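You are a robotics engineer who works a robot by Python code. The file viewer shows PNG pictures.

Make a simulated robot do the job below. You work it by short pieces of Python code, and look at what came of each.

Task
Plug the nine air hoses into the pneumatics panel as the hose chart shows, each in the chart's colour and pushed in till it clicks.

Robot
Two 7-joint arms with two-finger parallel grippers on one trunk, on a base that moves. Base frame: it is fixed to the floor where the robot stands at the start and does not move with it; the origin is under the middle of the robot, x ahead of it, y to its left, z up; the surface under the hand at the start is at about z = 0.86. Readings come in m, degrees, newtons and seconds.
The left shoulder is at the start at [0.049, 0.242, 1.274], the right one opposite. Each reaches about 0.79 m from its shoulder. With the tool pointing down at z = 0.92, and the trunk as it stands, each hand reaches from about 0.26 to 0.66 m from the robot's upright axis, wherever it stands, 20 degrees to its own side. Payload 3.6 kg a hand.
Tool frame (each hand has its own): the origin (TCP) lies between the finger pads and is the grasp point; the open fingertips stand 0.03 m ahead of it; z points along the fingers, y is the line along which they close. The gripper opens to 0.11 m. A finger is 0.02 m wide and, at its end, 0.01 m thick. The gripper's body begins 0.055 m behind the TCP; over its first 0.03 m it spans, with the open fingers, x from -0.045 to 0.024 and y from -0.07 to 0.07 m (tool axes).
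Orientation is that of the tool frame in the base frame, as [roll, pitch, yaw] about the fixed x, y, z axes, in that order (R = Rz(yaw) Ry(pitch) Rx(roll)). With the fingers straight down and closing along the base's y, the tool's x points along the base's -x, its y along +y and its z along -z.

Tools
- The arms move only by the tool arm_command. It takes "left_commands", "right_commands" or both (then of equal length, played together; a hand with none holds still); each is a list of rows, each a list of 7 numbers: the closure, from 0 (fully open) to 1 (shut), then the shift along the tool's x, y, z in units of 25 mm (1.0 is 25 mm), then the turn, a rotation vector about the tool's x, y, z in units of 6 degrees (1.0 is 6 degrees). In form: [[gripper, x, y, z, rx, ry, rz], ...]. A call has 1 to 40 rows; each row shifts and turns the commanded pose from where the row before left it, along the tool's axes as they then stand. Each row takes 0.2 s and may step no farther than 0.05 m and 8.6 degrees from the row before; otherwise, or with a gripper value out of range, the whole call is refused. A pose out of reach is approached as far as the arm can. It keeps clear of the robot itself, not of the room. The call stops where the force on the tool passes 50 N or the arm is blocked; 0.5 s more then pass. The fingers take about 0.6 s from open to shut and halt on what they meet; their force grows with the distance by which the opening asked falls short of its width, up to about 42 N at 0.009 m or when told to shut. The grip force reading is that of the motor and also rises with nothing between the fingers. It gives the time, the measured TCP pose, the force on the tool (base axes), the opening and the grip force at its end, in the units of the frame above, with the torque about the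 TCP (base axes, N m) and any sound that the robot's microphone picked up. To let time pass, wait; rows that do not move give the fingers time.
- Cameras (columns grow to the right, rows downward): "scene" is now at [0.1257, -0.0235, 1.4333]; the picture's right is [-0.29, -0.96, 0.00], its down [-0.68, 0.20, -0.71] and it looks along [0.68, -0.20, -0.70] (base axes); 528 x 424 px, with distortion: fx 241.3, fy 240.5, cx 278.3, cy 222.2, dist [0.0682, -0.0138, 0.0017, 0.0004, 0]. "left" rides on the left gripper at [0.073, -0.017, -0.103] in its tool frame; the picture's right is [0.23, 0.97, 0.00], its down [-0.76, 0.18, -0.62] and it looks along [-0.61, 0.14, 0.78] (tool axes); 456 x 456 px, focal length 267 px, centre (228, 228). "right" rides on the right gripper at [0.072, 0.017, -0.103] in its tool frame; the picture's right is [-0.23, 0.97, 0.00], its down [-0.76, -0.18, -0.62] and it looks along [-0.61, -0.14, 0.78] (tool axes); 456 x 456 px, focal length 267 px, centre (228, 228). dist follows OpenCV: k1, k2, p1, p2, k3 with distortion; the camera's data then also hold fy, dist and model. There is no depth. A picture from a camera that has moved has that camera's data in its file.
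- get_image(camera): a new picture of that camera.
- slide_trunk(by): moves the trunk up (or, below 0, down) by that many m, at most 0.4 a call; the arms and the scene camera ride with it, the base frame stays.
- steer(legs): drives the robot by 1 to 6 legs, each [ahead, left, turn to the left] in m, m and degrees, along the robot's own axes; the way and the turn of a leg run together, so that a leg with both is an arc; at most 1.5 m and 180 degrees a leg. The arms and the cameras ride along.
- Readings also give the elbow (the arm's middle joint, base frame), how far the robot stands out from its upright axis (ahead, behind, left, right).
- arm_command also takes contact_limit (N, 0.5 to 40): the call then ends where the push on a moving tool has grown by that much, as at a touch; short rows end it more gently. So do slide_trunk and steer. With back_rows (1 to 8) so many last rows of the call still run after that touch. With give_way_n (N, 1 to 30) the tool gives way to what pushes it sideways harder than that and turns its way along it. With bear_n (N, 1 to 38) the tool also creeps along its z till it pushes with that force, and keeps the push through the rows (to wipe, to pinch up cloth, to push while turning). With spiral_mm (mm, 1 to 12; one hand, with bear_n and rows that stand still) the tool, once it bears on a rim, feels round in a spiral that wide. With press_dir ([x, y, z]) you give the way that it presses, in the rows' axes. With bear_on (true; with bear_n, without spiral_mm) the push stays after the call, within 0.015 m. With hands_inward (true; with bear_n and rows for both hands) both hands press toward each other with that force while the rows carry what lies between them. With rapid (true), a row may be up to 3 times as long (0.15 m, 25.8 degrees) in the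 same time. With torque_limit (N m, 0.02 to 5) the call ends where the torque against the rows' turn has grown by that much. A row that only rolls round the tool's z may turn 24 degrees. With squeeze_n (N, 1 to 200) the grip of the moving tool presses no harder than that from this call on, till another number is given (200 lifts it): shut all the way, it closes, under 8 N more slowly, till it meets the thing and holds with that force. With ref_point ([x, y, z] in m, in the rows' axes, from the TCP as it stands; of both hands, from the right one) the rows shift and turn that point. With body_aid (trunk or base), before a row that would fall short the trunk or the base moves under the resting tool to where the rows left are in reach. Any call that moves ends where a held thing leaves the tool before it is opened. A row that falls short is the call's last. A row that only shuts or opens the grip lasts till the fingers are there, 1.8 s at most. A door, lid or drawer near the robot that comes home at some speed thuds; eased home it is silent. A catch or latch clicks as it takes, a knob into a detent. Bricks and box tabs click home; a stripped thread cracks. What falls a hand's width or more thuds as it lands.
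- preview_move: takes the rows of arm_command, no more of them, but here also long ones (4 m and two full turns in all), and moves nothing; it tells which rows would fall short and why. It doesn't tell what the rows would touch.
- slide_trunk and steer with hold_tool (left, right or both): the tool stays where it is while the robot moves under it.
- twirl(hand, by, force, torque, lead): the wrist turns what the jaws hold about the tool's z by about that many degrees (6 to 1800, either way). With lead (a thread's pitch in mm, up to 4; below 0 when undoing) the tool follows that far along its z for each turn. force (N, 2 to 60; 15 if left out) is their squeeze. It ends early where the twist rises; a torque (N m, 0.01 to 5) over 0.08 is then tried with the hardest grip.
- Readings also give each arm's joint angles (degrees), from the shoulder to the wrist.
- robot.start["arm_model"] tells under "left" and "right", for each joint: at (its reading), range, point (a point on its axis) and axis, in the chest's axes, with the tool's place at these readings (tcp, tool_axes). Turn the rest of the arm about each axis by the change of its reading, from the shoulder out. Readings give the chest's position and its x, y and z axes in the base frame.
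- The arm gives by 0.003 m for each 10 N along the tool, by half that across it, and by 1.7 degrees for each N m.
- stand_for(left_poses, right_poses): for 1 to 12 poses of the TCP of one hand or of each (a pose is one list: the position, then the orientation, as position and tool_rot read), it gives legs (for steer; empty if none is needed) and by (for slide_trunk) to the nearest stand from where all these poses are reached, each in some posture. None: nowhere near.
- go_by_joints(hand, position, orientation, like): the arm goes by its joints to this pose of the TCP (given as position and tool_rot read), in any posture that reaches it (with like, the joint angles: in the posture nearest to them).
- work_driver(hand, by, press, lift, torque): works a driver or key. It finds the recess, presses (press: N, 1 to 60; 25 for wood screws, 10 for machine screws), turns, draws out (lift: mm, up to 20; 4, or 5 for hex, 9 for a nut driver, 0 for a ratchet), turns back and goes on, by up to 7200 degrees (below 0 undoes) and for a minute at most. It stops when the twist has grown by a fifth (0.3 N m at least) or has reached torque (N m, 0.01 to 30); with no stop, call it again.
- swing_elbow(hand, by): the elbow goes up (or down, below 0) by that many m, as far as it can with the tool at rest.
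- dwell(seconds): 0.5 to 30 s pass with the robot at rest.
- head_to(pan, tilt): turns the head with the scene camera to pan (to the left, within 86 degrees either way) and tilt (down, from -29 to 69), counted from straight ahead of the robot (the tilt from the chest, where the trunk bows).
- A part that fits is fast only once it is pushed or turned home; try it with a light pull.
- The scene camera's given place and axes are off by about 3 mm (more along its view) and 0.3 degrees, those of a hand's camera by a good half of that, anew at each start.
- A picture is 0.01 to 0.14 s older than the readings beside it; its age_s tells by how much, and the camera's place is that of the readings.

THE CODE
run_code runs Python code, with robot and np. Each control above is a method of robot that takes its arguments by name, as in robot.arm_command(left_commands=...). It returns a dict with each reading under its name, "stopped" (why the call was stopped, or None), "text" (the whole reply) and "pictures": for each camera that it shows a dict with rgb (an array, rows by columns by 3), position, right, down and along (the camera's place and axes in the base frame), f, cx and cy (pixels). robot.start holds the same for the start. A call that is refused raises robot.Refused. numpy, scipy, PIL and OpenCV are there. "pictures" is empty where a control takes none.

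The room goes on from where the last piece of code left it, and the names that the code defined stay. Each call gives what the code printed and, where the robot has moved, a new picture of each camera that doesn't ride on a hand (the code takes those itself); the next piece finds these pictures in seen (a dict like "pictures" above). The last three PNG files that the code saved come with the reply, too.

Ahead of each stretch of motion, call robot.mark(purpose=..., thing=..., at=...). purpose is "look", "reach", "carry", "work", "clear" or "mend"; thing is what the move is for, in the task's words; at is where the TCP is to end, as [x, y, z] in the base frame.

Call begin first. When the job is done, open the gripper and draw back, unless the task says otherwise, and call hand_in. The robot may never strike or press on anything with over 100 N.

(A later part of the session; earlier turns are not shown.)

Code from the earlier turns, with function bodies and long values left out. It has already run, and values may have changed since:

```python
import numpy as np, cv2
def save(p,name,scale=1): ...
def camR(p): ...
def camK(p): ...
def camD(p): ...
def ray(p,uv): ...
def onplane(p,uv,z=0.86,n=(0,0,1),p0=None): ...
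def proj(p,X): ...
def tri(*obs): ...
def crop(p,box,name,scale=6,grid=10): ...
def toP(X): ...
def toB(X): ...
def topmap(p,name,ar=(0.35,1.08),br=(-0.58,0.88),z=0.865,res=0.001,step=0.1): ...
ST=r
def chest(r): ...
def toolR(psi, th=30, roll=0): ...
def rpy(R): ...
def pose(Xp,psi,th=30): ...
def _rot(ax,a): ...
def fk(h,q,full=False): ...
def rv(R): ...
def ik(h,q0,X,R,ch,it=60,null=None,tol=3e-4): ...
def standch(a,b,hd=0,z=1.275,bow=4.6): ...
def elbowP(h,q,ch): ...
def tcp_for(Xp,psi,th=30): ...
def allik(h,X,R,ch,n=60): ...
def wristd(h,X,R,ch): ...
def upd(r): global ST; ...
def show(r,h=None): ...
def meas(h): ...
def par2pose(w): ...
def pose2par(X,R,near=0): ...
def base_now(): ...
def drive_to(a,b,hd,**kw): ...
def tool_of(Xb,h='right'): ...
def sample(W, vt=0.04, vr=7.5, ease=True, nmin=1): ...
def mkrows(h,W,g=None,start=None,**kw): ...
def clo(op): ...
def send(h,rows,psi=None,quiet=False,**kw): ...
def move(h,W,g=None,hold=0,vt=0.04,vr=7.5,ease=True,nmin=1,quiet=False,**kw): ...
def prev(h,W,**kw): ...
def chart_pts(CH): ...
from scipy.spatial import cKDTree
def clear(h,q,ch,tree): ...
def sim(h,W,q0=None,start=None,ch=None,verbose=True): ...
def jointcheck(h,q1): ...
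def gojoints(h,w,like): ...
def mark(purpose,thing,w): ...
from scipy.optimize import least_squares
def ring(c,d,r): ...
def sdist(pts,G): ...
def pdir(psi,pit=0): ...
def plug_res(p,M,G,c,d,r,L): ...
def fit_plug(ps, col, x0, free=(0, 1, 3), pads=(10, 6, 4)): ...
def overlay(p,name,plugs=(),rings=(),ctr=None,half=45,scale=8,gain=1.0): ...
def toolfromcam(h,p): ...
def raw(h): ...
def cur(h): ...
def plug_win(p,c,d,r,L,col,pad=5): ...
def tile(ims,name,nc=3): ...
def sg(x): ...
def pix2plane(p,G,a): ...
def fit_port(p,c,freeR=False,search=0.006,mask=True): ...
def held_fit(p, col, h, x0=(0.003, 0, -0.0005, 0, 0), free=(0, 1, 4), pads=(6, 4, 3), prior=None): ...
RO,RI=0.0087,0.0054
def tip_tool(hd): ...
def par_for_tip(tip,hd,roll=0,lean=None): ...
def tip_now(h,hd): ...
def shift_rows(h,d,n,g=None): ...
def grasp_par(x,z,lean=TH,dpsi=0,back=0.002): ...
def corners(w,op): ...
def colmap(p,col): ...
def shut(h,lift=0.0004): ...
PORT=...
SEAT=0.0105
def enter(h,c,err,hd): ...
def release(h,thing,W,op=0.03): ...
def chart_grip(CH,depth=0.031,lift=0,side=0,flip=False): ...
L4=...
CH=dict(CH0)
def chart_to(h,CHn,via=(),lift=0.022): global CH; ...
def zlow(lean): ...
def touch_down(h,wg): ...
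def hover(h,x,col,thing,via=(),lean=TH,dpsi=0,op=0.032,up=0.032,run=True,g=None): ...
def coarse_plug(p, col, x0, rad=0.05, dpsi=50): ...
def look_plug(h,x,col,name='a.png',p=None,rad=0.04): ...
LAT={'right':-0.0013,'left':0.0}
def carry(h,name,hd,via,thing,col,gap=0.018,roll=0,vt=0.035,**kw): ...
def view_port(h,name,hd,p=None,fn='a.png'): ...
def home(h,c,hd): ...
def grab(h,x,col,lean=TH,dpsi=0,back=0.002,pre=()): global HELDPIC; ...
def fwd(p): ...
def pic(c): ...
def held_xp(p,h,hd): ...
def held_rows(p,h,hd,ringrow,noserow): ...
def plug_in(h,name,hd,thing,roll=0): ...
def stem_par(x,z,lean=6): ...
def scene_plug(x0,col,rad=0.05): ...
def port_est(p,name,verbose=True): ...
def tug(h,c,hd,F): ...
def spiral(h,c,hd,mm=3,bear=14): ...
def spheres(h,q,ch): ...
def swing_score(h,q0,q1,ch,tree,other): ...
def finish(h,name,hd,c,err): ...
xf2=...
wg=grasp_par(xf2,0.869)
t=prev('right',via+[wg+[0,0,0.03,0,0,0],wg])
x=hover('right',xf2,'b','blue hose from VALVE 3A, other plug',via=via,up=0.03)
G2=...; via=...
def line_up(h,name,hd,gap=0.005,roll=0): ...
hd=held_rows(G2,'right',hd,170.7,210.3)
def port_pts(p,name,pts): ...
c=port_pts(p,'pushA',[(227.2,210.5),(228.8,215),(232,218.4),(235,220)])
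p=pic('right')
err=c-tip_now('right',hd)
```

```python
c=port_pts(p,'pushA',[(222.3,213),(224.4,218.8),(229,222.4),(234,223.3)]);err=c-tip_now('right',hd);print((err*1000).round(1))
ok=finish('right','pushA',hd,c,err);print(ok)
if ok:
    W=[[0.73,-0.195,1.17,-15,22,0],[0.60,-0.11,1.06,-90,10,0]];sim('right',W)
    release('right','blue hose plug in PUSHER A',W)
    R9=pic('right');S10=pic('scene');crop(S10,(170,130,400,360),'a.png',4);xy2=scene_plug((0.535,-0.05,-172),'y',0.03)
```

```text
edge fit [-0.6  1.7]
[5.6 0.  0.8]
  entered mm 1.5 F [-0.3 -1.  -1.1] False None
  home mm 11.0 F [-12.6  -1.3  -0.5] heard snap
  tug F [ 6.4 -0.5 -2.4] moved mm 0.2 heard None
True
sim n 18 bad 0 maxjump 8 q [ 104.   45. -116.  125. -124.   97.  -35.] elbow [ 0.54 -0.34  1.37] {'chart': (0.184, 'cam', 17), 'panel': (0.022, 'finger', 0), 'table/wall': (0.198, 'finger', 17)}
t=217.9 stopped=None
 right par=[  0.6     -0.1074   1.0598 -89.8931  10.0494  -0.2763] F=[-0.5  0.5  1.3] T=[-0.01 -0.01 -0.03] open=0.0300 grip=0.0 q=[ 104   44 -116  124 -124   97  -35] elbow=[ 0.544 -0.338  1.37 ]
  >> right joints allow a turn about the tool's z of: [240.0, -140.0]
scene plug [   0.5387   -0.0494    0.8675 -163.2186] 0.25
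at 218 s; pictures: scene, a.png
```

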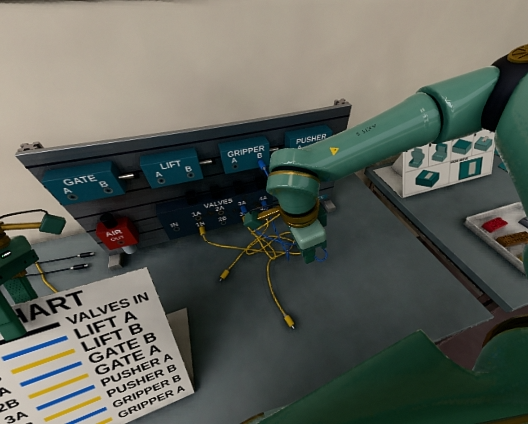

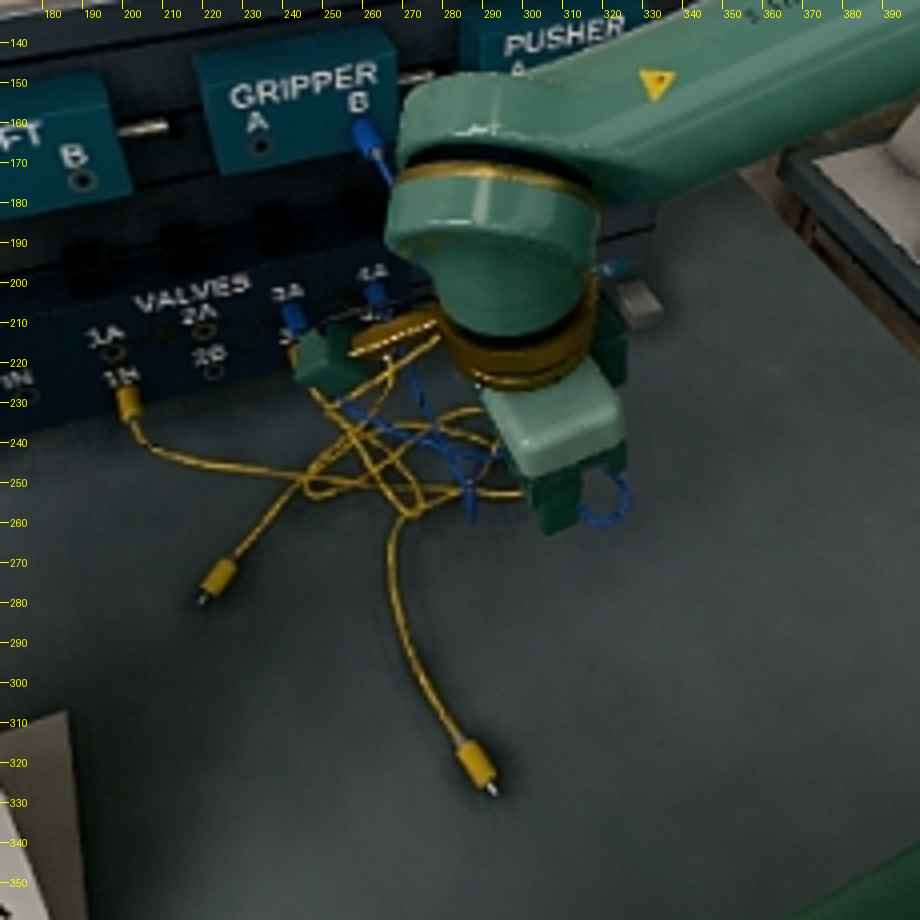

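```python
via=[[0.55,-0.06,0.96,-145,22,0]];wg=grasp_par(xy2,0.869);t=prev('right',via+[wg+[0,0,0.03,0,0,0],wg]);assert 'every row' in t
x=hover('right',xy2,'y','yellow hose from VALVE 4B, other plug',via=via,up=0.03)
hd=None
if np.linalg.norm(x[:2]-cur('right')[:2])<0.012 and abs(x[3]-cur('right')[3])<12: hd=grab('right',x,'y')
if hd is not None:
    w=cur('right');W=[w+[0.005,-0.005,0.05,10,0,0],[0.58,-0.07,1.0,-105,22,0],[0.66,-0.05,1.07,-45,24,0]]
    q,bad,_=sim('right',W+[par_for_tip(PORT['gripA'],hd)]);assert bad==0
    mark('carry','yellow hose plug to GRIPPER A',par_for_tip(PORT['gripA'],hd))
    move('right',W,vt=0.03,vr=8.3)
    S11=pic('scene');crop(S11,(170,130,400,330),'b.png',4)
```

```text
preview 13 rows: every row is in reach
sim n 15 bad 0 maxjump 7 q [  67.   28. -106.   89. -120.   95.   23.] elbow [ 0.55 -0.26  1.2 ] {'chart': (0.157, 'cam', 5), 'panel': (0.167, 'cam', 13), 'table/wall': (0.004, 'finger', 14)}
plug [   0.5445   -0.0502    0.8675 -166.8472] fit 0.16 hand [   0.54    -0.049    0.898 -163.417   27.852   -0.298] [  70.   30. -106.   95. -119.   97.   25.]
  touch True table z 0.8600
opening 0.0122 41.9 None
  held [ 0.0043 -0.0011 -0.0005  0.     -0.8671] 0.131
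sim n 29 bad 0 maxjump 9 q [ 114.   25. -123.   92. -119.   67. -121.] elbow [ 0.57 -0.25  1.43] {'chart': (0.108, 'cam', 15), 'panel': (0.022, 'finger', 28), 'table/wall': (0.02, 'finger', 0)}
t=228.0 stopped=None
 right par=[  0.6607  -0.0491   1.069  -45.3037  24.345   -0.1964] F=[ 0.2 -0.2 -0.1] T=[-0.01 -0.02  0.  ] open=0.0122 grip=41.9 q=[ 112   22 -126  118 -128   92  -62] elbow=[ 0.58  -0.229  1.421]
  >> right joints allow a turn about the tool's z of: [260.0, -120.0]
at 229 s; pictures: scene, a.png, b.png
```

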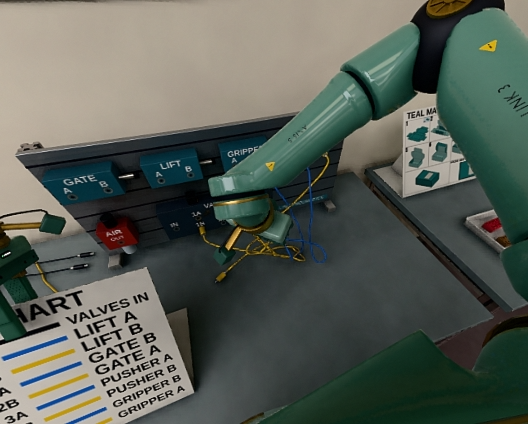

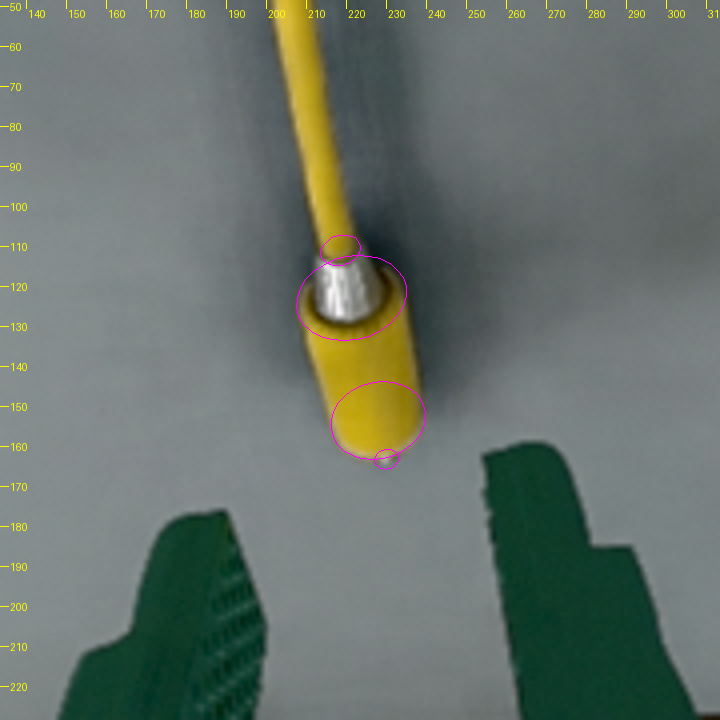

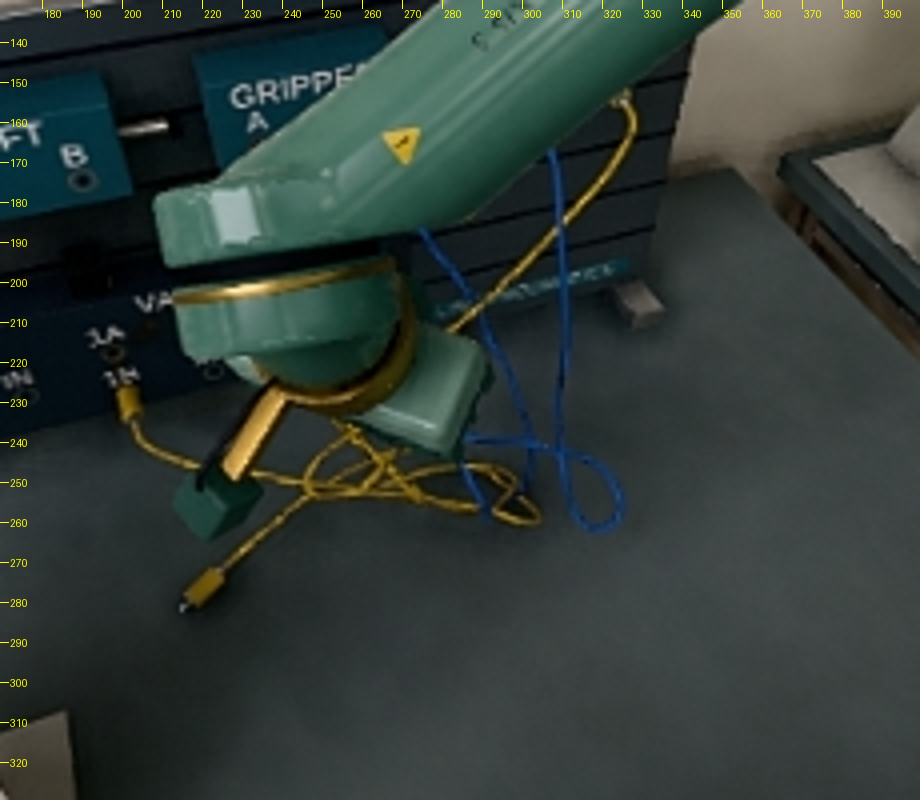

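```python
G2=carry('right','gripA',hd,[[0.76,-0.026,1.125,-8,28,0]],'yellow hose plug to GRIPPER A','y',vt=0.025,gap=0.02)
```

```text
sim n 10 bad 0 maxjump 9 q [ 114.   24. -124.   89. -116.   65. -123.] elbow [ 0.58 -0.24  1.43] {'chart': (0.128, 'cam', 0), 'panel': (0.012, 'finger', 9), 'table/wall': (0.197, 'finger', 9)}
t=230.8 stopped=None
 right par=[ 0.8085 -0.0239  1.136   0.2853 28.845  -0.0175] F=[-0.5  0.5 -0.2] T=[0.01 0.02 0.03] open=0.0122 grip=41.9 q=[ 116   26 -124   98 -121   67 -117] elbow=[ 0.568 -0.254  1.437]
  >> right joints allow a turn about the tool's z of: [320.0, -60.0]
  rings: gripA [-1.3 -0.4] 0.83 173 -> [0. 0. 0.]
  held now (array([ 0.0037, -0.0007, -0.0005,  0.    , -0.385 ]), 0.072)
at 231 s; pictures: scene, a.png
```

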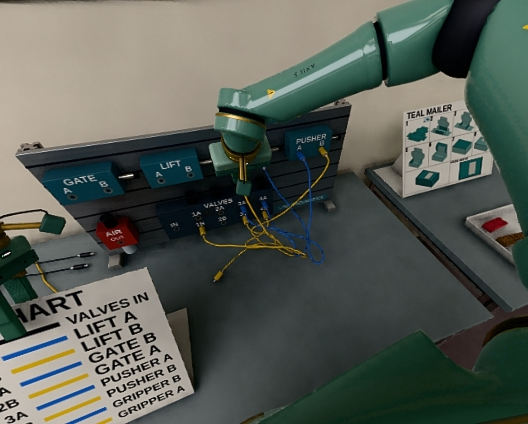

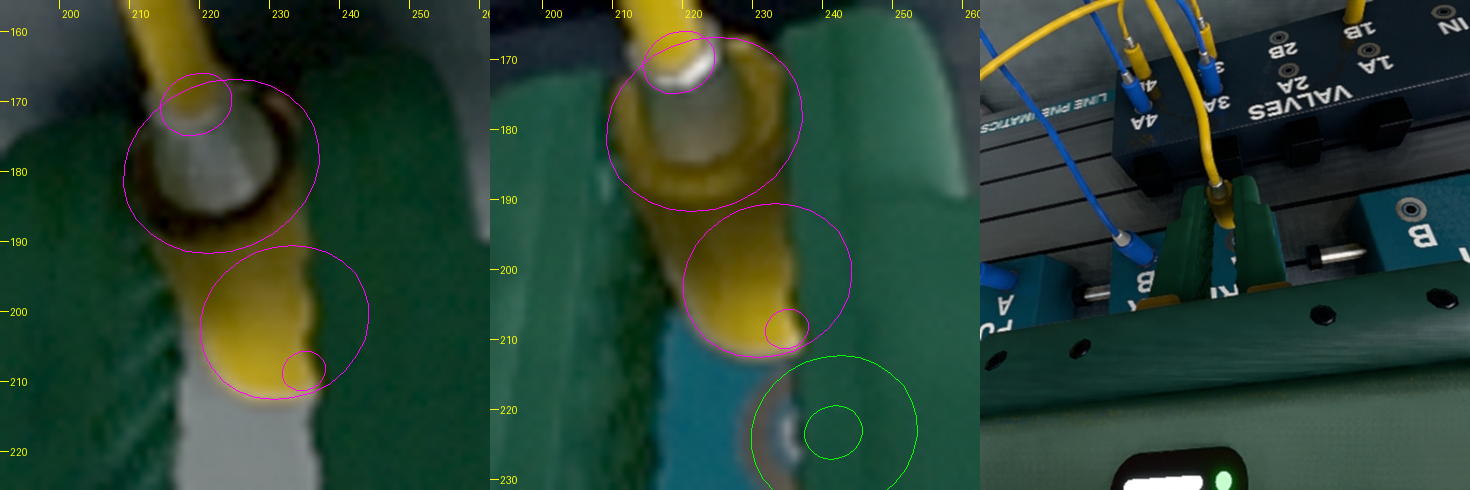

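```python
o=fit_port(fwd(G2),PORT['liftB']);c0=np.array(PORT['gripA'])+[0,-0.0012,-0.0004];print(o,o[0]-c0)
REL=o[0]-c0
hd=held_rows(G2,'right',hd,174.2,212.6)
mark('work','yellow hose plug into GRIPPER A',par_for_tip(c0+[SEAT,0,0],hd))
move('right',[par_for_tip(c0-[0.005,0,0],hd)],vt=0.008,vr=3,quiet=True)
p=pic('right');o=fit_port(fwd(p),PORT['liftB']);c=o[0]-REL;err=c-tip_now('right',hd);print(o,(err*1000).round(1))
overlay(p,'b.png',[held_xp(p,'right',hd)],[(c,RO),(c,0.003)],ctr=(228,197),half=35,scale=6,gain=1.6)
if o[1]>0.6 and np.abs(err[1:]).max()<0.003:
    ok=finish('right','gripA',hd,c,err);print(ok)
    if ok:
        W=[[0.73,-0.015,1.17,-5,20,0],[0.66,0.03,1.08,-30,6,0]];sim('right',W)
        release('right','yellow hose plug in GRIPPER A',W)
        R9=pic('right');save(R9,'a.png',2)
```

```text
(array([0.854 , 0.0832, 1.1351]), 0.83, 759) [0.     0.1072 0.0008]
held [ 0.0041 -0.0011 -0.0005  0.     -0.1527]
(array([0.854 , 0.0838, 1.1377]), 0.84, 898) [ 5.7 -0.2 -1.1]
  entered mm 2.6 F [-2.7 -1.8 -1. ] False None
  home mm 11.4 F [-11.3  -1.9  -2. ] heard snap
  tug F [ 3.8 -2.4 -2.2] moved mm -0.0 heard None
True
sim n 10 bad 0 maxjump 6 q [ 110.   20. -118.  106. -108.   80.  -86.] elbow [ 0.59 -0.22  1.41] {'chart': (0.112, 'cam', 9), 'panel': (0.024, 'finger', 0), 'table/wall': (0.209, 'finger', 0)}
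t=239.8 stopped=None
 right par=[  0.66     0.0296   1.0806 -30.0108   5.9848  -0.247 ] F=[ 0.2 -0.1 -0.4] T=[-0.03 -0.02  0.01] open=0.0303 grip=0.1 q=[ 110   20 -118  105 -108   80  -87] elbow=[ 0.585 -0.215  1.409]
  >> right joints allow a turn about the tool's z of: [290.0, -80.0]
at 240 s; pictures: scene, b.png, a.png
```

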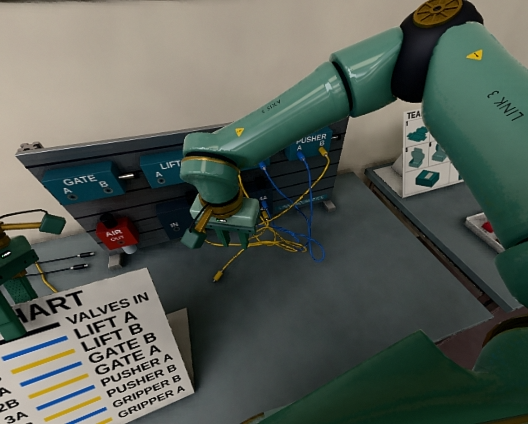

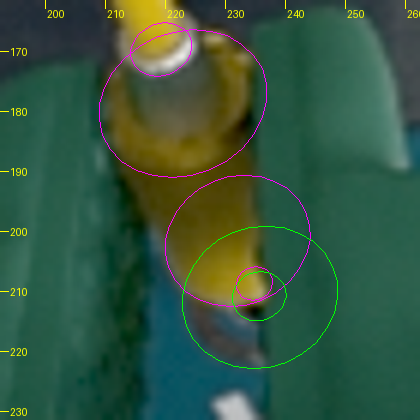

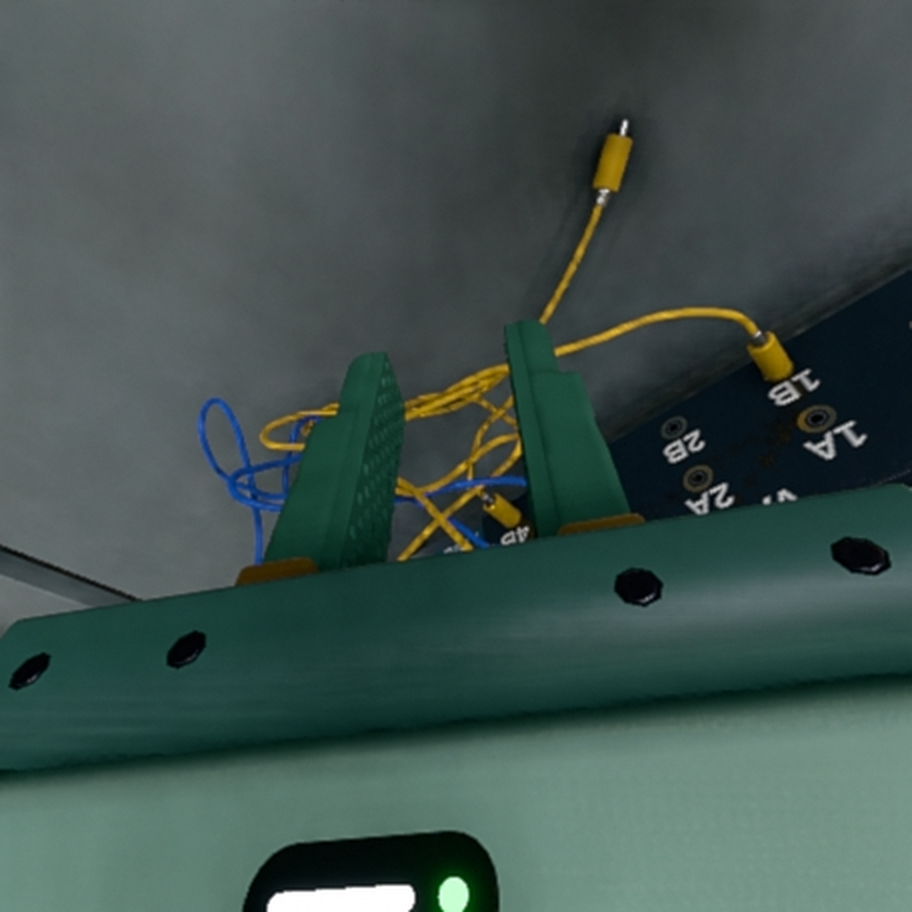

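```python
x0=toP(onplane(R9,(306.5,81.5),0.8675));x,e_=fit_plug([R9],'y',[x0[0],x0[1],0.8675,128],pads=(6,4,3));print(x,e_)
wg=np.r_[x[:2],0.8603+zlow(3),x[3]-180,3,0];W=[wg+[0,0,0.03,0,0,0]];wend=np.array([0.565,-0.01,0.868,-10,3,0])
q,bad,wo=sim('right',W+[wg,[0.65,0.06,0.868,-30,3,0],wend]);assert bad==0 and wo['chart'][0]>0.02
mark('reach','yellow hose from VALVE 1B, other plug',wg)
move('right',W,quiet=True)
x=look_plug('right',x,'y',rad=0.01)
wg=np.r_[x[:2],0.8603+zlow(3),x[3]-180,3,0];t=np.radians(wg[3]);wg[:2]-=LAT['right']*np.array([-np.sin(t),np.cos(t)])
if np.linalg.norm(wg[:2]-cur('right')[:2])<0.01:
    move('right',[wg+[0,0,0.002,0,0,0]],vt=0.012,quiet=True)
    if shut('right'):
        mark('carry','yellow hose plug, out to the table front',wend);w=cur('right')
        move('right',[[0.66,0.07,w[2]+0.003,-32,3,0],[0.565,-0.01,w[2],-10,3,0]],vt=0.022)
        S11=pic('scene');crop(S11,(170,130,400,360),'b.png',4)
```

```text
[  0.7265   0.0957   0.8675 129.6576   0.       0.0075   0.0255] 0.24151923331679398
sim n 17 bad 0 maxjump 11 q [  87.   18. -136.  109. -135.   58.  -75.] elbow [ 0.59 -0.21  1.29] {'chart': (0.028, 'cam', 3), 'panel': (0.085, 'body', 7), 'table/wall': (0.003, 'finger', 8)}
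plug [  0.7271   0.0917   0.8675 121.2035] fit 0.33 hand [  0.726   0.097   0.894 -50.437   2.764  -0.152] [  80.   -0. -119.   57. -107.   71.  -84.]
opening 0.0126 41.9 None
t=246.2 stopped=None
 right par=[ 0.5663 -0.0107  0.871  -9.8475  3.0638 -0.3519] F=[0.6 0.2 0.1] T=[-0.01 -0.    0.01] open=0.0126 grip=41.7 q=[  85   20 -133  109 -136   62  -79] elbow=[ 0.591 -0.221  1.276]
  >> right joints allow a turn about the tool's z of: [280.0, -100.0]
at 246 s; pictures: scene, a.png, b.png
```

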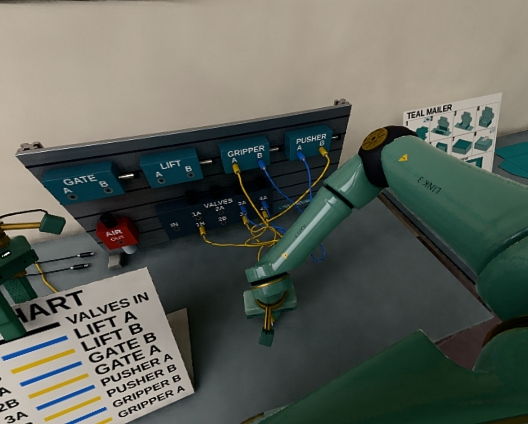

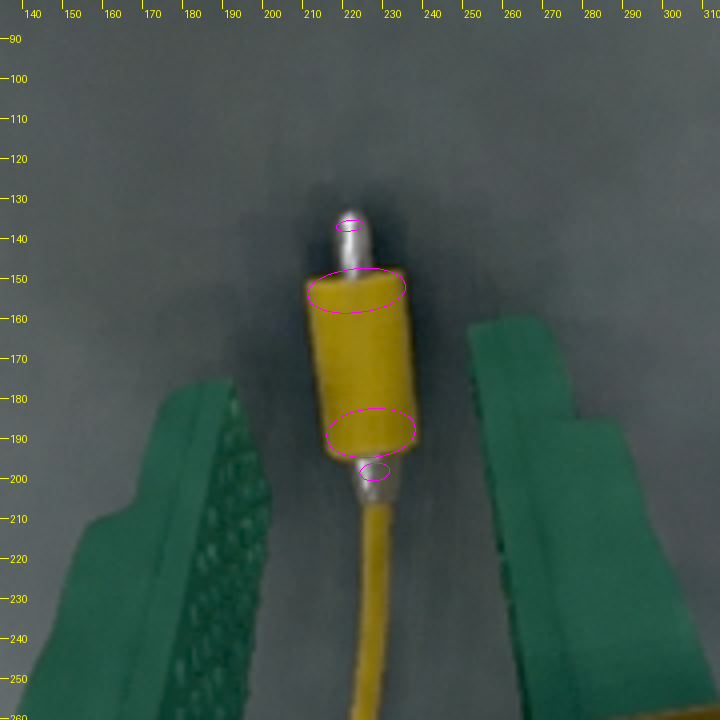

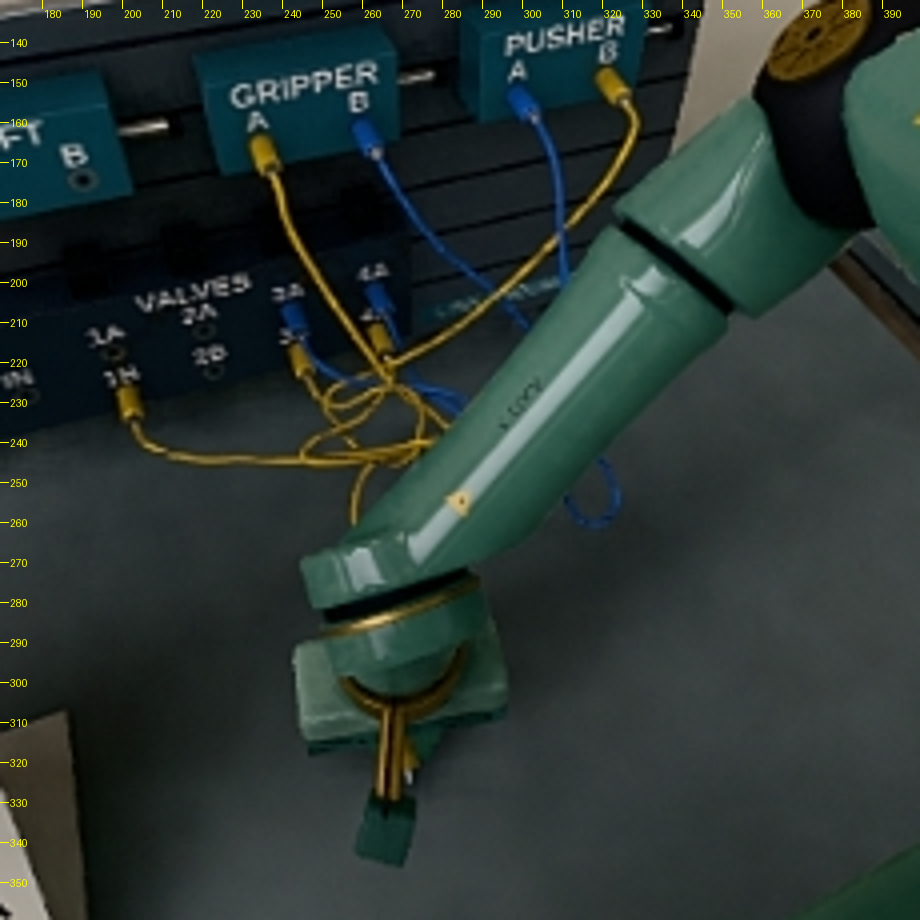

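```python
Wp=[[0.55,-0.03,0.93,-15,3,0],[0.53,-0.22,1.12,-50,3,0]]
mark('clear','yellow hose plug',Wp[-1])
send('right',shift_rows('right',(0,0,0.8655-raw('right')[2]),1)+[[clo(0.034),0,0,0,0,0,0]],quiet=True)
q,bad,_=sim('right',Wp)
if bad==0: move('right',Wp)
S12=pic('scene');crop(S12,(170,130,400,360),'a.png',4)
CH2=dict(c=np.array([0.412,0.31]),psi=0.);CHsave=dict(CH);CH=dict(CH2)
TL_=dict(K1=[0.90,0.455,0.869,-97,28,0],K2=[0.94,0.45,0.869,-97,28,0],Yl=[0.73,0.43,0.869,-150,28,0],Bl2=[0.72,0.583,0.869,-165,28,0],Bl1=[0.46,0.637,0.869,-176,28,0],Bl1b=[0.467,0.6,0.869,-176,28,0],v2B=[0.84,0.04,0.944,0,30,0],air=[0.84,0.31,0.967,0,30,0],gateA=[0.84,0.325,1.135,0,30,0],liftA=[0.84,0.15,1.135,0,30,0])
tree=cKDTree(chart_pts(CH))
for st in [(0.245,0.31,-42,1.333,3.0),(0.245,0.31,-42,1.275,4.6),(0.24,0.25,-25,1.333,3.0)]:
    ch=standch(*st);print(st)
    for k,w in TL_.items():
        best=None
        for s in ([100,20,-125,80,90,-60,-40],[100,20,-125,80,90,-60,-130],[100,20,-125,80,90,-60,90],[110,50,-135,110,110,-70,-100]):
            q,ok=ik('left',s,*par2pose(np.array(w,float)),ch)
            if ok and q[5]<0 and (best is None or elbowP('left',q,ch)[2]>elbowP('left',best,ch)[2]): best=q
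        print('  ',k,round(wristd('left',*par2pose(np.array(w,float)),ch),3),None if best is None else (best.round(0),elbowP('left',best,ch).round(2),{a:round(b[0],3) for a,b in clear('left',best,ch,tree).items() if a=='chart'}))
CH=CHsave
```

```text
sim n 13 bad 5 maxjump 8 q [ 144.   78. -144.  142. -119.   99.  -96.] elbow [ 0.38 -0.46  1.38] {'chart': (0.138, 'body', 0), 'panel': (0.217, 'elbow', 0), 'table/wall': (0.019, 'finger', 0)}
(0.245, 0.31, -42, 1.333, 3.0)
   K1 0.557 (array([  58.,   71., -102.,   56.,  162.,  -54.,  -89.]), array([0.7 , 0.61, 1.25]), {'chart': np.float64(0.123)})
   K2 0.591 (array([ 53.,  60., -89.,  34., 162., -69., -87.]), array([0.71, 0.56, 1.22]), {'chart': np.float64(0.098)})
   Yl 0.47 (array([  85.,   73., -138.,   89.,  144.,  -51., -110.]), array([0.71, 0.61, 1.3 ]), {'chart': np.float64(0.113)})
   Bl2 0.492 (array([  88.,   85., -145.,   82.,  145.,  -63., -135.]), array([0.67, 0.67, 1.3 ]), {'chart': np.float64(0.136)})
   Bl1 0.35 (array([  59.,  100., -145.,  120.,   82.,  -27., -115.]), array([0.61, 0.72, 1.33]), {'chart': np.float64(0.091)})
   Bl1b 0.335 (array([  62.,   97., -145.,  124.,   77.,  -32., -103.]), array([0.62, 0.72, 1.32]), {'chart': np.float64(0.059)})
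   v2B 0.555 (array([  89.,    9., -130.,   57.,   93.,  -67.,  124.]), array([0.68, 0.28, 1.29]), {'chart': np.float64(0.129)})
   air 0.379 (array([ 106.,   56., -143.,  113.,   62.,  -70.,  141.]), array([0.74, 0.52, 1.35]), {'chart': np.float64(0.126)})
   gateA 0.328 (array([ 138.,   68., -145.,  125.,   91.,  -89.,  126.]), array([0.71, 0.6 , 1.41]), {'chart': np.float64(0.146)})
   liftA 0.432 (array([ 122.,   33., -133.,  100.,  102.,  -81.,  131.]), array([0.72, 0.41, 1.45]), {'chart': np.float64(0.146)})
(0.245, 0.31, -42, 1.275, 4.6)
   K1 0.525 (array([  92.,   78., -134.,   70.,  162.,  -52.,  -85.]), array([0.71, 0.63, 1.25]), {'chart': np.float64(0.094)})
   K2 0.56 (array([  73.,   73., -109.,   55.,  162.,  -63.,  -82.]), array([0.72, 0.6 , 1.22]), {'chart': np.float64(0.079)})
   Yl 0.432 (array([ 104.,   83., -143.,  100.,  135.,  -61.,  -97.]), array([0.69, 0.65, 1.26]), {'chart': np.float64(0.101)})
   Bl2 0.458 (array([ 107.,  102., -141.,   92.,  132.,  -85., -116.]), array([0.62, 0.71, 1.24]), {'chart': np.float64(0.11)})
   Bl1 0.308 (array([  83.,  135., -144.,  130.,   92.,  -70., -121.]), array([0.44, 0.77, 1.29]), {'chart': np.float64(0.091)})
   Bl1b 0.29 (array([  83.,  127., -145.,  134.,   89.,  -66., -111.]), array([0.49, 0.77, 1.29]), {'chart': np.float64(0.059)})
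   v2B 0.527 (array([  99.,   13., -130.,   69.,   96.,  -73.,  128.]), array([0.71, 0.29, 1.28]), {'chart': np.float64(0.102)})
   air 0.346 (array([ 119.,   61., -145.,  121.,   71.,  -77.,  137.]), array([0.74, 0.55, 1.32]), {'chart': np.float64(0.115)})
   gateA 0.322 (array([ 151.,   69., -144.,  127.,  103.,  -97.,  124.]), array([0.7 , 0.61, 1.36]), {'chart': np.float64(0.131)})
   liftA 0.425 (array([ 131.,   35., -132.,  102.,  110.,  -86.,  129.]), array([0.72, 0.42, 1.42]), {'chart': np.float64(0.137)})
(0.24, 0.25, -25, 1.333, 3.0)
   K1 0.609 None
   K2 0.644 None
   Yl 0.519 (array([  81.,   54., -130.,   72.,  150.,  -65., -113.]), array([0.65, 0.59, 1.27]), {'chart': np.float64(0.113)})
   Bl2 0.541 (array([  82.,   62., -137.,   63.,  154.,  -75., -140.]), array([0.63, 0.63, 1.28]), {'chart': np.float64(0.136)})
   Bl1 0.38 (array([  81.,   99., -145.,  113.,  100.,  -58., -126.]), array([0.48, 0.75, 1.32]), {'chart': np.float64(0.091)})
   Bl1b 0.367 (array([  82.,   93., -145.,  116.,   98.,  -57., -118.]), array([0.5 , 0.74, 1.31]), {'chart': np.float64(0.059)})
   v2B 0.581 (array([  84.,   -6., -125.,   43.,   93.,  -65.,  108.]), array([0.62, 0.27, 1.27]), {'chart': np.float64(0.102)})
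   air 0.422 (array([ 101.,   41., -136.,  102.,   65.,  -62.,  126.]), array([0.68, 0.52, 1.35]), {'chart': np.float64(0.126)})
   gateA 0.378 (array([ 126.,   51., -134.,  114.,   91.,  -75.,  113.]), array([0.65, 0.58, 1.43]), {'chart': np.float64(0.146)})
   liftA 0.467 (array([ 116.,   20., -126.,   90.,  102.,  -75.,  118.]), array([0.67, 0.41, 1.44]), {'chart': np.float64(0.146)})
at 247 s; pictures: scene, a.png
```

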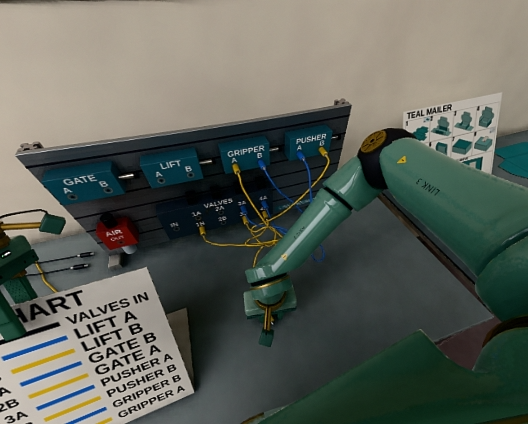

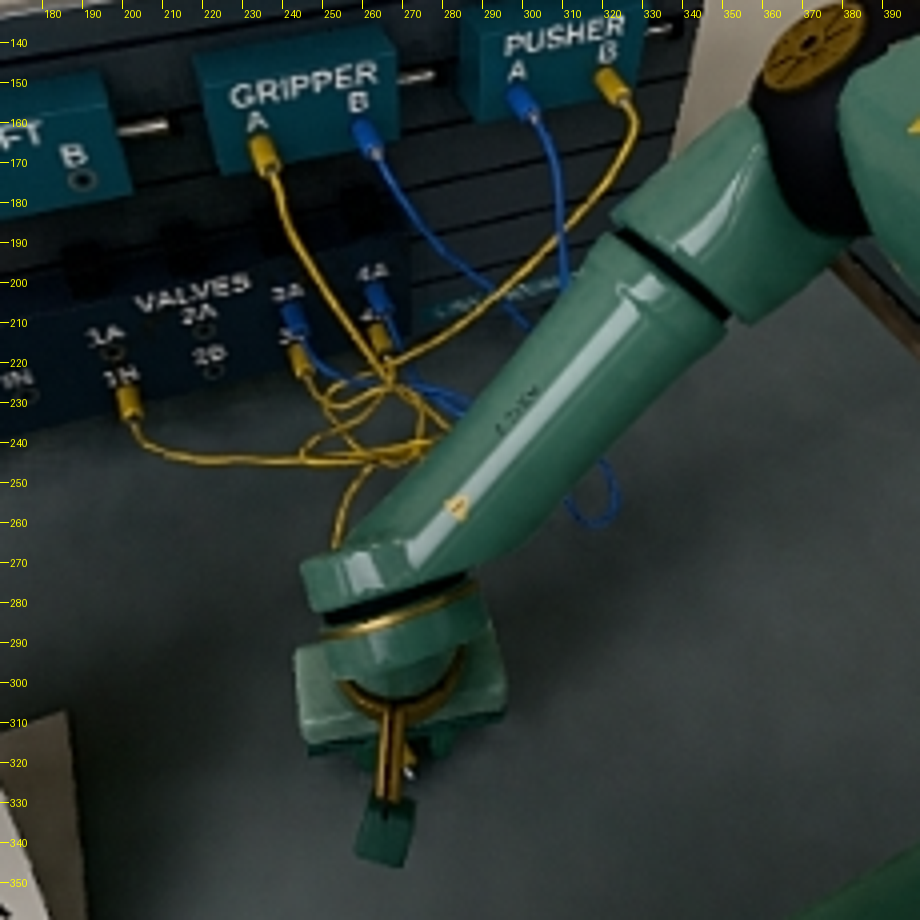

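```python
Wp=[[0.56,-0.025,0.92,-13,3,0],[0.56,-0.16,1.0,-35,3,0],[0.55,-0.34,1.04,-60,3,0]]
q,bad,_=sim('right',Wp);t=prev('right',Wp)
if bad==0 and 'every row' in t:
    mark('clear','yellow hose plug',Wp[-1]);move('right',Wp)
c0=np.array([0.2683,0.0259,1.2743]);Rc=np.array([[0.9902,-0.1145,-0.0799],[0.1149,0.9934,0.0001],[0.0794,-0.0093,0.9968]]).T
for uv in [(456,20),(400,35),(340,75),(320,110),(312,145),(330,205),(375,262),(415,290),(290,95),(300,125)]:
    o,d=ray(L4,uv);o=Rc.T@(o-c0);d=Rc.T@d;print(uv,[(o+d*(y-o[1])/d[1]).round(2).tolist() for y in (0.05,0.12)],d.round(2))
print(o)
S12=pic('scene');crop(S12,(170,130,400,360),'a.png',4)
```

```text
sim n 15 bad 0 maxjump 8 q [ 130.  101. -140.  127. -138.  102. -116.] elbow [ 0.29 -0.47  1.29] {'chart': (0.137, 'body', 0), 'panel': (0.217, 'elbow', 0), 'table/wall': (0.019, 'finger', 0)}
preview 12 rows: every row is in reach
t=250.0 stopped=None
 right par=[  0.5501  -0.3408   1.0371 -59.8273   2.6637   0.0476] F=[-0.5 -0.2  0.1] T=[0.04 0.01 0.01] open=0.0346 grip=0.0 q=[ 107   98 -120  127 -132   94 -113] elbow=[ 0.3   -0.473  1.314]
  >> right joints allow a turn about the tool's z of: [290.0, -60.0]
(456, 20) [[0.58, 0.05, 0.05], [0.75, 0.12, 0.16]] [-0.8  -0.32 -0.51]
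(400, 35) [[0.58, 0.05, 0.06], [0.79, 0.12, 0.22]] [-0.76 -0.26 -0.6 ]
(340, 75) [[0.63, 0.05, 0.1], [1.03, 0.12, 0.48]] [-0.72 -0.13 -0.68]
(320, 110) [[1.14, 0.05, 0.58], [4.06, 0.12, 3.34]] [-0.73 -0.02 -0.69]
(312, 145) [[0.42, 0.05, -0.08], [-0.19, 0.12, -0.61]] [-0.75  0.09 -0.66]
(330, 205) [[0.49, 0.05, -0.01], [0.23, 0.12, -0.17]] [-0.83  0.23 -0.51]
(375, 262) [[0.5, 0.05, 0.01], [0.28, 0.12, -0.06]] [-0.91  0.29 -0.3 ]
(415, 290) [[0.5, 0.05, 0.02], [0.27, 0.12, -0.03]] [-0.94  0.29 -0.17]
(290, 95) [[1.17, 0.05, 0.76], [4.25, 0.12, 4.38]] [-0.65 -0.01 -0.76]
(300, 125) [[0.34, 0.05, -0.18], [-0.65, 0.12, -1.17]] [-0.7   0.05 -0.71]
[0.5431 0.0358 0.0241]
at 250 s; pictures: scene, a.png
```

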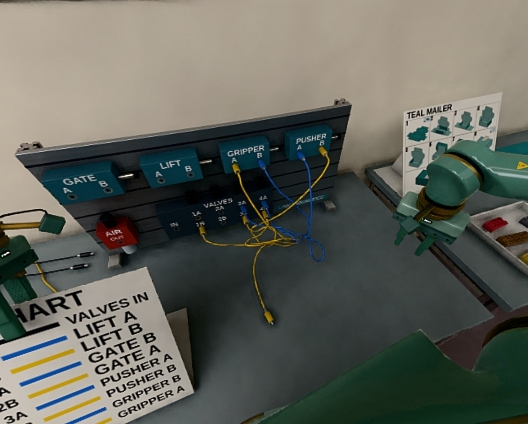

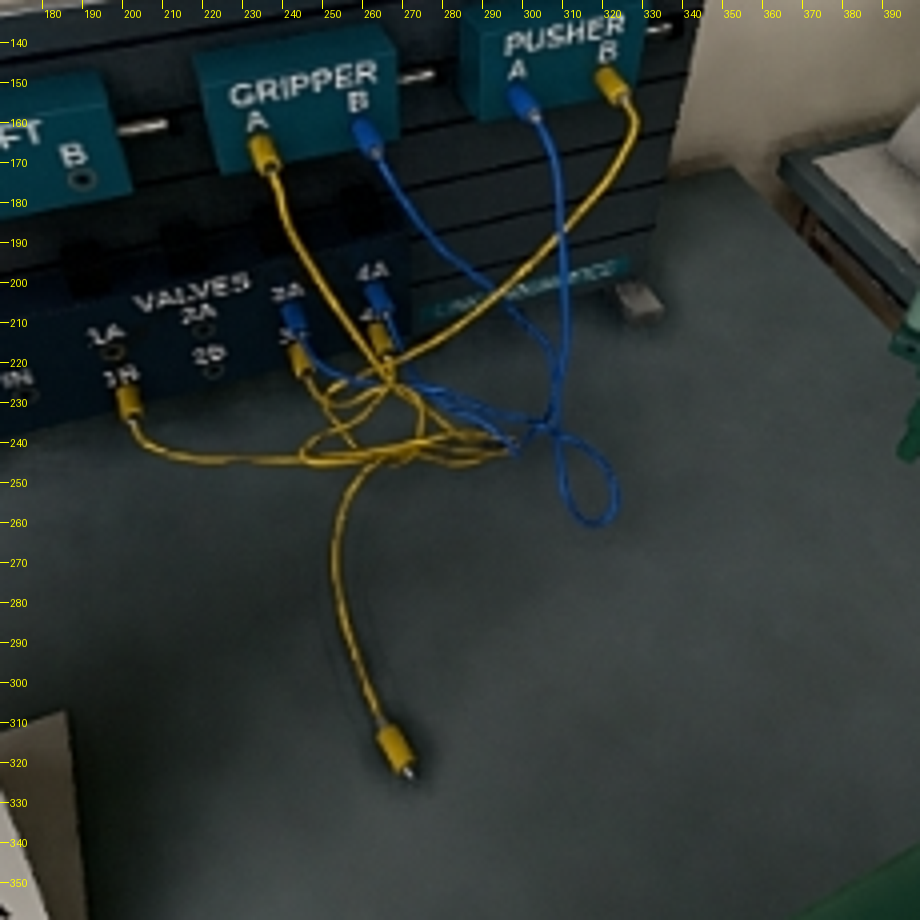

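```python
pic('left');w=cur('left');print(w)
mark('carry','hose chart, to the table front',chart_grip(CH2,flip=True))
send('left',[[1,0,0,0,0,0,0]]*2);WCH=cur('left').copy()
r=chart_to('left',CH2,via=[WCH+[-0.005,-0.005,0.012,0,0,0]],lift=0.012)
```

```text
[ 0.6103  0.3691  1.0914 90.2377 -0.0173 29.9837]
t=250.7 stopped=None
 left par=[ 0.6102  0.3692  1.0914 90.1802 -0.1326 29.9839] F=[ 0.2 -0.8 -0.3] T=[-0.09 -0.03 -0.04] open=0.0031 grip=42.2 q=[ 106   38 -122   86  -96  113  -92] elbow=[0.489 0.515 1.383]
  >> left joints allow a turn about the tool's z of: [80.0, -290.0]
sim n 5 bad 0 maxjump 6 q [ 105.   40. -116.  105.  -94.  107.  -72.] elbow [0.48 0.52 1.38] {'chart': (5.024, 'upper', 4), 'panel': (0.122, 'fore', 0), 'table/wall': (0.232, 'finger', 4)}
t=253.5 stopped=stopped in row 4 (left hand): the force on the tool changed by as much as was asked; the commanded pose now lies on the row's line, as far along as the tool got
 left par=[ 0.5489  0.3087  1.0928 89.7647 -0.3635 30.1839] F=[ 0.  -0.1 -1.9] T=[-0.02 -0.1   0.02] open=0.0031 grip=42.2 q=[ 105   40 -116  104  -94  107  -72] elbow=[0.479 0.523 1.374]
  >> left joints allow a turn about the tool's z of: [100.0, -270.0]
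  >> stopped in row 4 (left hand): the force on the tool changed by as much as was asked; the commanded pose now lies on the row's line, as far along as the tool got
at 253 s; pictures: scene
```

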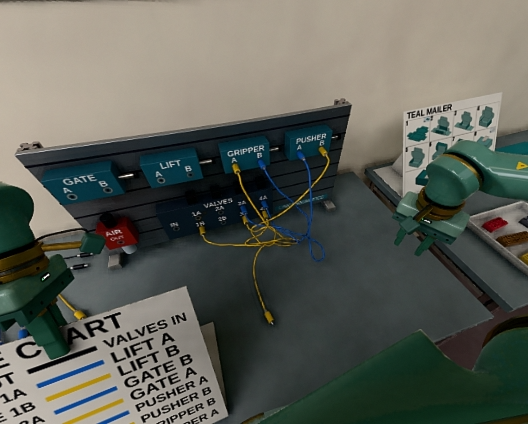

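```python
wup=np.array([0.60,0.36,1.22,70,0,18.])
mark('clear','hose chart',wup)
send('left',shift_rows('left',(0,0,-0.001),1)+[[clo(0.034),0,0,0,0,0,0]],quiet=True)
W=[chart_grip(CH,-0.025,flip=True),wup];q,bad,_=sim('left',W);assert bad==0
move('left',W)
def swing_score(h,q0,q1,ch,tree,other):
    m=(1,'');tp=[]
    for s in np.linspace(0,1,24):
        q=q0+s*(q1-q0);C,rad,nm=spheres(h,q,ch);nm=np.array(nm);cl=clear(h,q,ch,tree)
        k=~np.isin(nm,['upper','elbow']);L=(toB(C[k])-ch[0])@ch[1];lo=np.array([-0.12,-0.19,-0.4]);hi=np.array([0.13,0.19,0.35])
        ds=[(v[0],kk) for kk,v in cl.items()]+[((np.linalg.norm(np.maximum(0,np.maximum(lo-L,L-hi)),axis=1)-rad[k]).min(),'chest'),((np.linalg.norm(C[:,None]-other[0][None],axis=2)-rad[:,None]-other[1][None]).min(),'other')]
        m=min([m]+ds);tp.append(toP(ch[0]+ch[1]@fk(h,q)[0]))
    tp=np.array(tp);v=tp[-1]-tp[0];s=np.clip((tp-tp[0])@v/(v@v+1e-9),0,1);dev=np.linalg.norm(tp-tp[0]-s[:,None]*v,axis=1).max()
    return m,dev,tp
ch=chest(ST);tree=cKDTree(chart_pts(CH));oth=spheres('right',ST['right_joint angles'],ch)[:2];res=[];q0=np.array(ST['left_joint angles'])
for wv in [[0.5,0.62,1.2,0,15,0],[0.55,0.58,1.2,0,28,0],[0.55,0.55,1.25,20,35,0],[0.5,0.62,1.15,-30,20,0],[0.6,0.5,1.25,30,45,0]]:
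    for s in ([120,90,-130,110,110,-80,30],[100,80,-110,110,110,-80,30]):
        q1,ok=ik('left',s,*par2pose(np.array(wv,float)),ch)
        if ok and q1[5]<0:
            m,dev,tp=swing_score('left',q0,q1,ch,tree,oth);res.append((m,dev,wv,q1));print(round(m[0],3),m[1],round(dev,3),wv,q1.round(0),elbowP('left',q1,ch).round(2),tp.min(0).round(2),tp.max(0).round(2))
```

```text
sim n 8 bad 0 maxjump 6 q [ 126.   41. -119.  101.  -99.  119. -104.] elbow [0.45 0.53 1.46] {'chart': (-0.02, 'finger', 0), 'panel': (0.166, 'fore', 1), 'table/wall': (0.237, 'finger', 0)}
t=256.5 stopped=None
 left par=[ 0.6016  0.3587  1.2218 69.7548 -0.1429 17.8839] F=[ 0.5 -0.2  1.1] T=[ 0.   -0.02 -0.02] open=0.0338 grip=0.1 q=[ 126   41 -119  101 -100  120 -105] elbow=[0.446 0.525 1.463]
  >> left joints allow a turn about the tool's z of: [60.0, -300.0]
0.109 chart 0.283 [0.5, 0.62, 1.2, 0, 15, 0] [ 129.  106. -104.  116.  131. -122.   49.] [0.18 0.62 1.3 ] [0.49 0.27 1.23] [0.75 0.64 1.47]
0.109 chart 0.267 [0.5, 0.62, 1.2, 0, 15, 0] [ 114.  105.  -93.  116.  130. -115.   45.] [0.17 0.62 1.31] [0.49 0.26 1.23] [0.75 0.63 1.45]
0.109 chart 0.25 [0.55, 0.58, 1.2, 0, 28, 0] [ 134.  106. -112.  124.  115. -101.   46.] [0.18 0.62 1.29] [0.54 0.27 1.22] [0.73 0.59 1.45]
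0.107 chart 0.231 [0.55, 0.58, 1.2, 0, 28, 0] [115. 104. -96. 124. 115. -93.  43.] [0.17 0.63 1.31] [0.54 0.26 1.22] [0.73 0.58 1.43]
0.109 chart 0.244 [0.55, 0.55, 1.25, 20, 35, 0] [ 133.  101. -104.  136.  112. -110.   83.] [0.2  0.63 1.31] [0.54 0.24 1.25] [0.71 0.54 1.47]
0.107 chart 0.235 [0.55, 0.55, 1.25, 20, 35, 0] [ 117.  101.  -90.  136.  111. -105.   82.] [0.19 0.63 1.32] [0.54 0.24 1.25] [0.71 0.54 1.46]
0.109 chart 0.279 [0.5, 0.62, 1.15, -30, 20, 0] [ 130.  110. -112.  111.  128. -108.    4.] [0.16 0.62 1.28] [0.49 0.29 1.17] [0.75 0.66 1.44]
0.106 chart 0.253 [0.5, 0.62, 1.15, -30, 20, 0] [109. 108. -99. 111. 128. -98.  -2.] [0.15 0.62 1.31] [0.49 0.28 1.17] [0.76 0.65 1.41]
0.106 chart 0.211 [0.6, 0.5, 1.25, 30, 45, 0] [ 132.   84. -114.  141.   95. -108.  115.] [0.27 0.63 1.36] [0.58 0.22 1.25] [0.71 0.49 1.42]
0.105 chart 0.217 [0.6, 0.5, 1.25, 30, 45, 0] [ 116.   85.  -97.  141.   95. -110.  115.] [0.27 0.63 1.35] [0.58 0.21 1.24] [0.72 0.49 1.42]
at 256 s; pictures: scene
```

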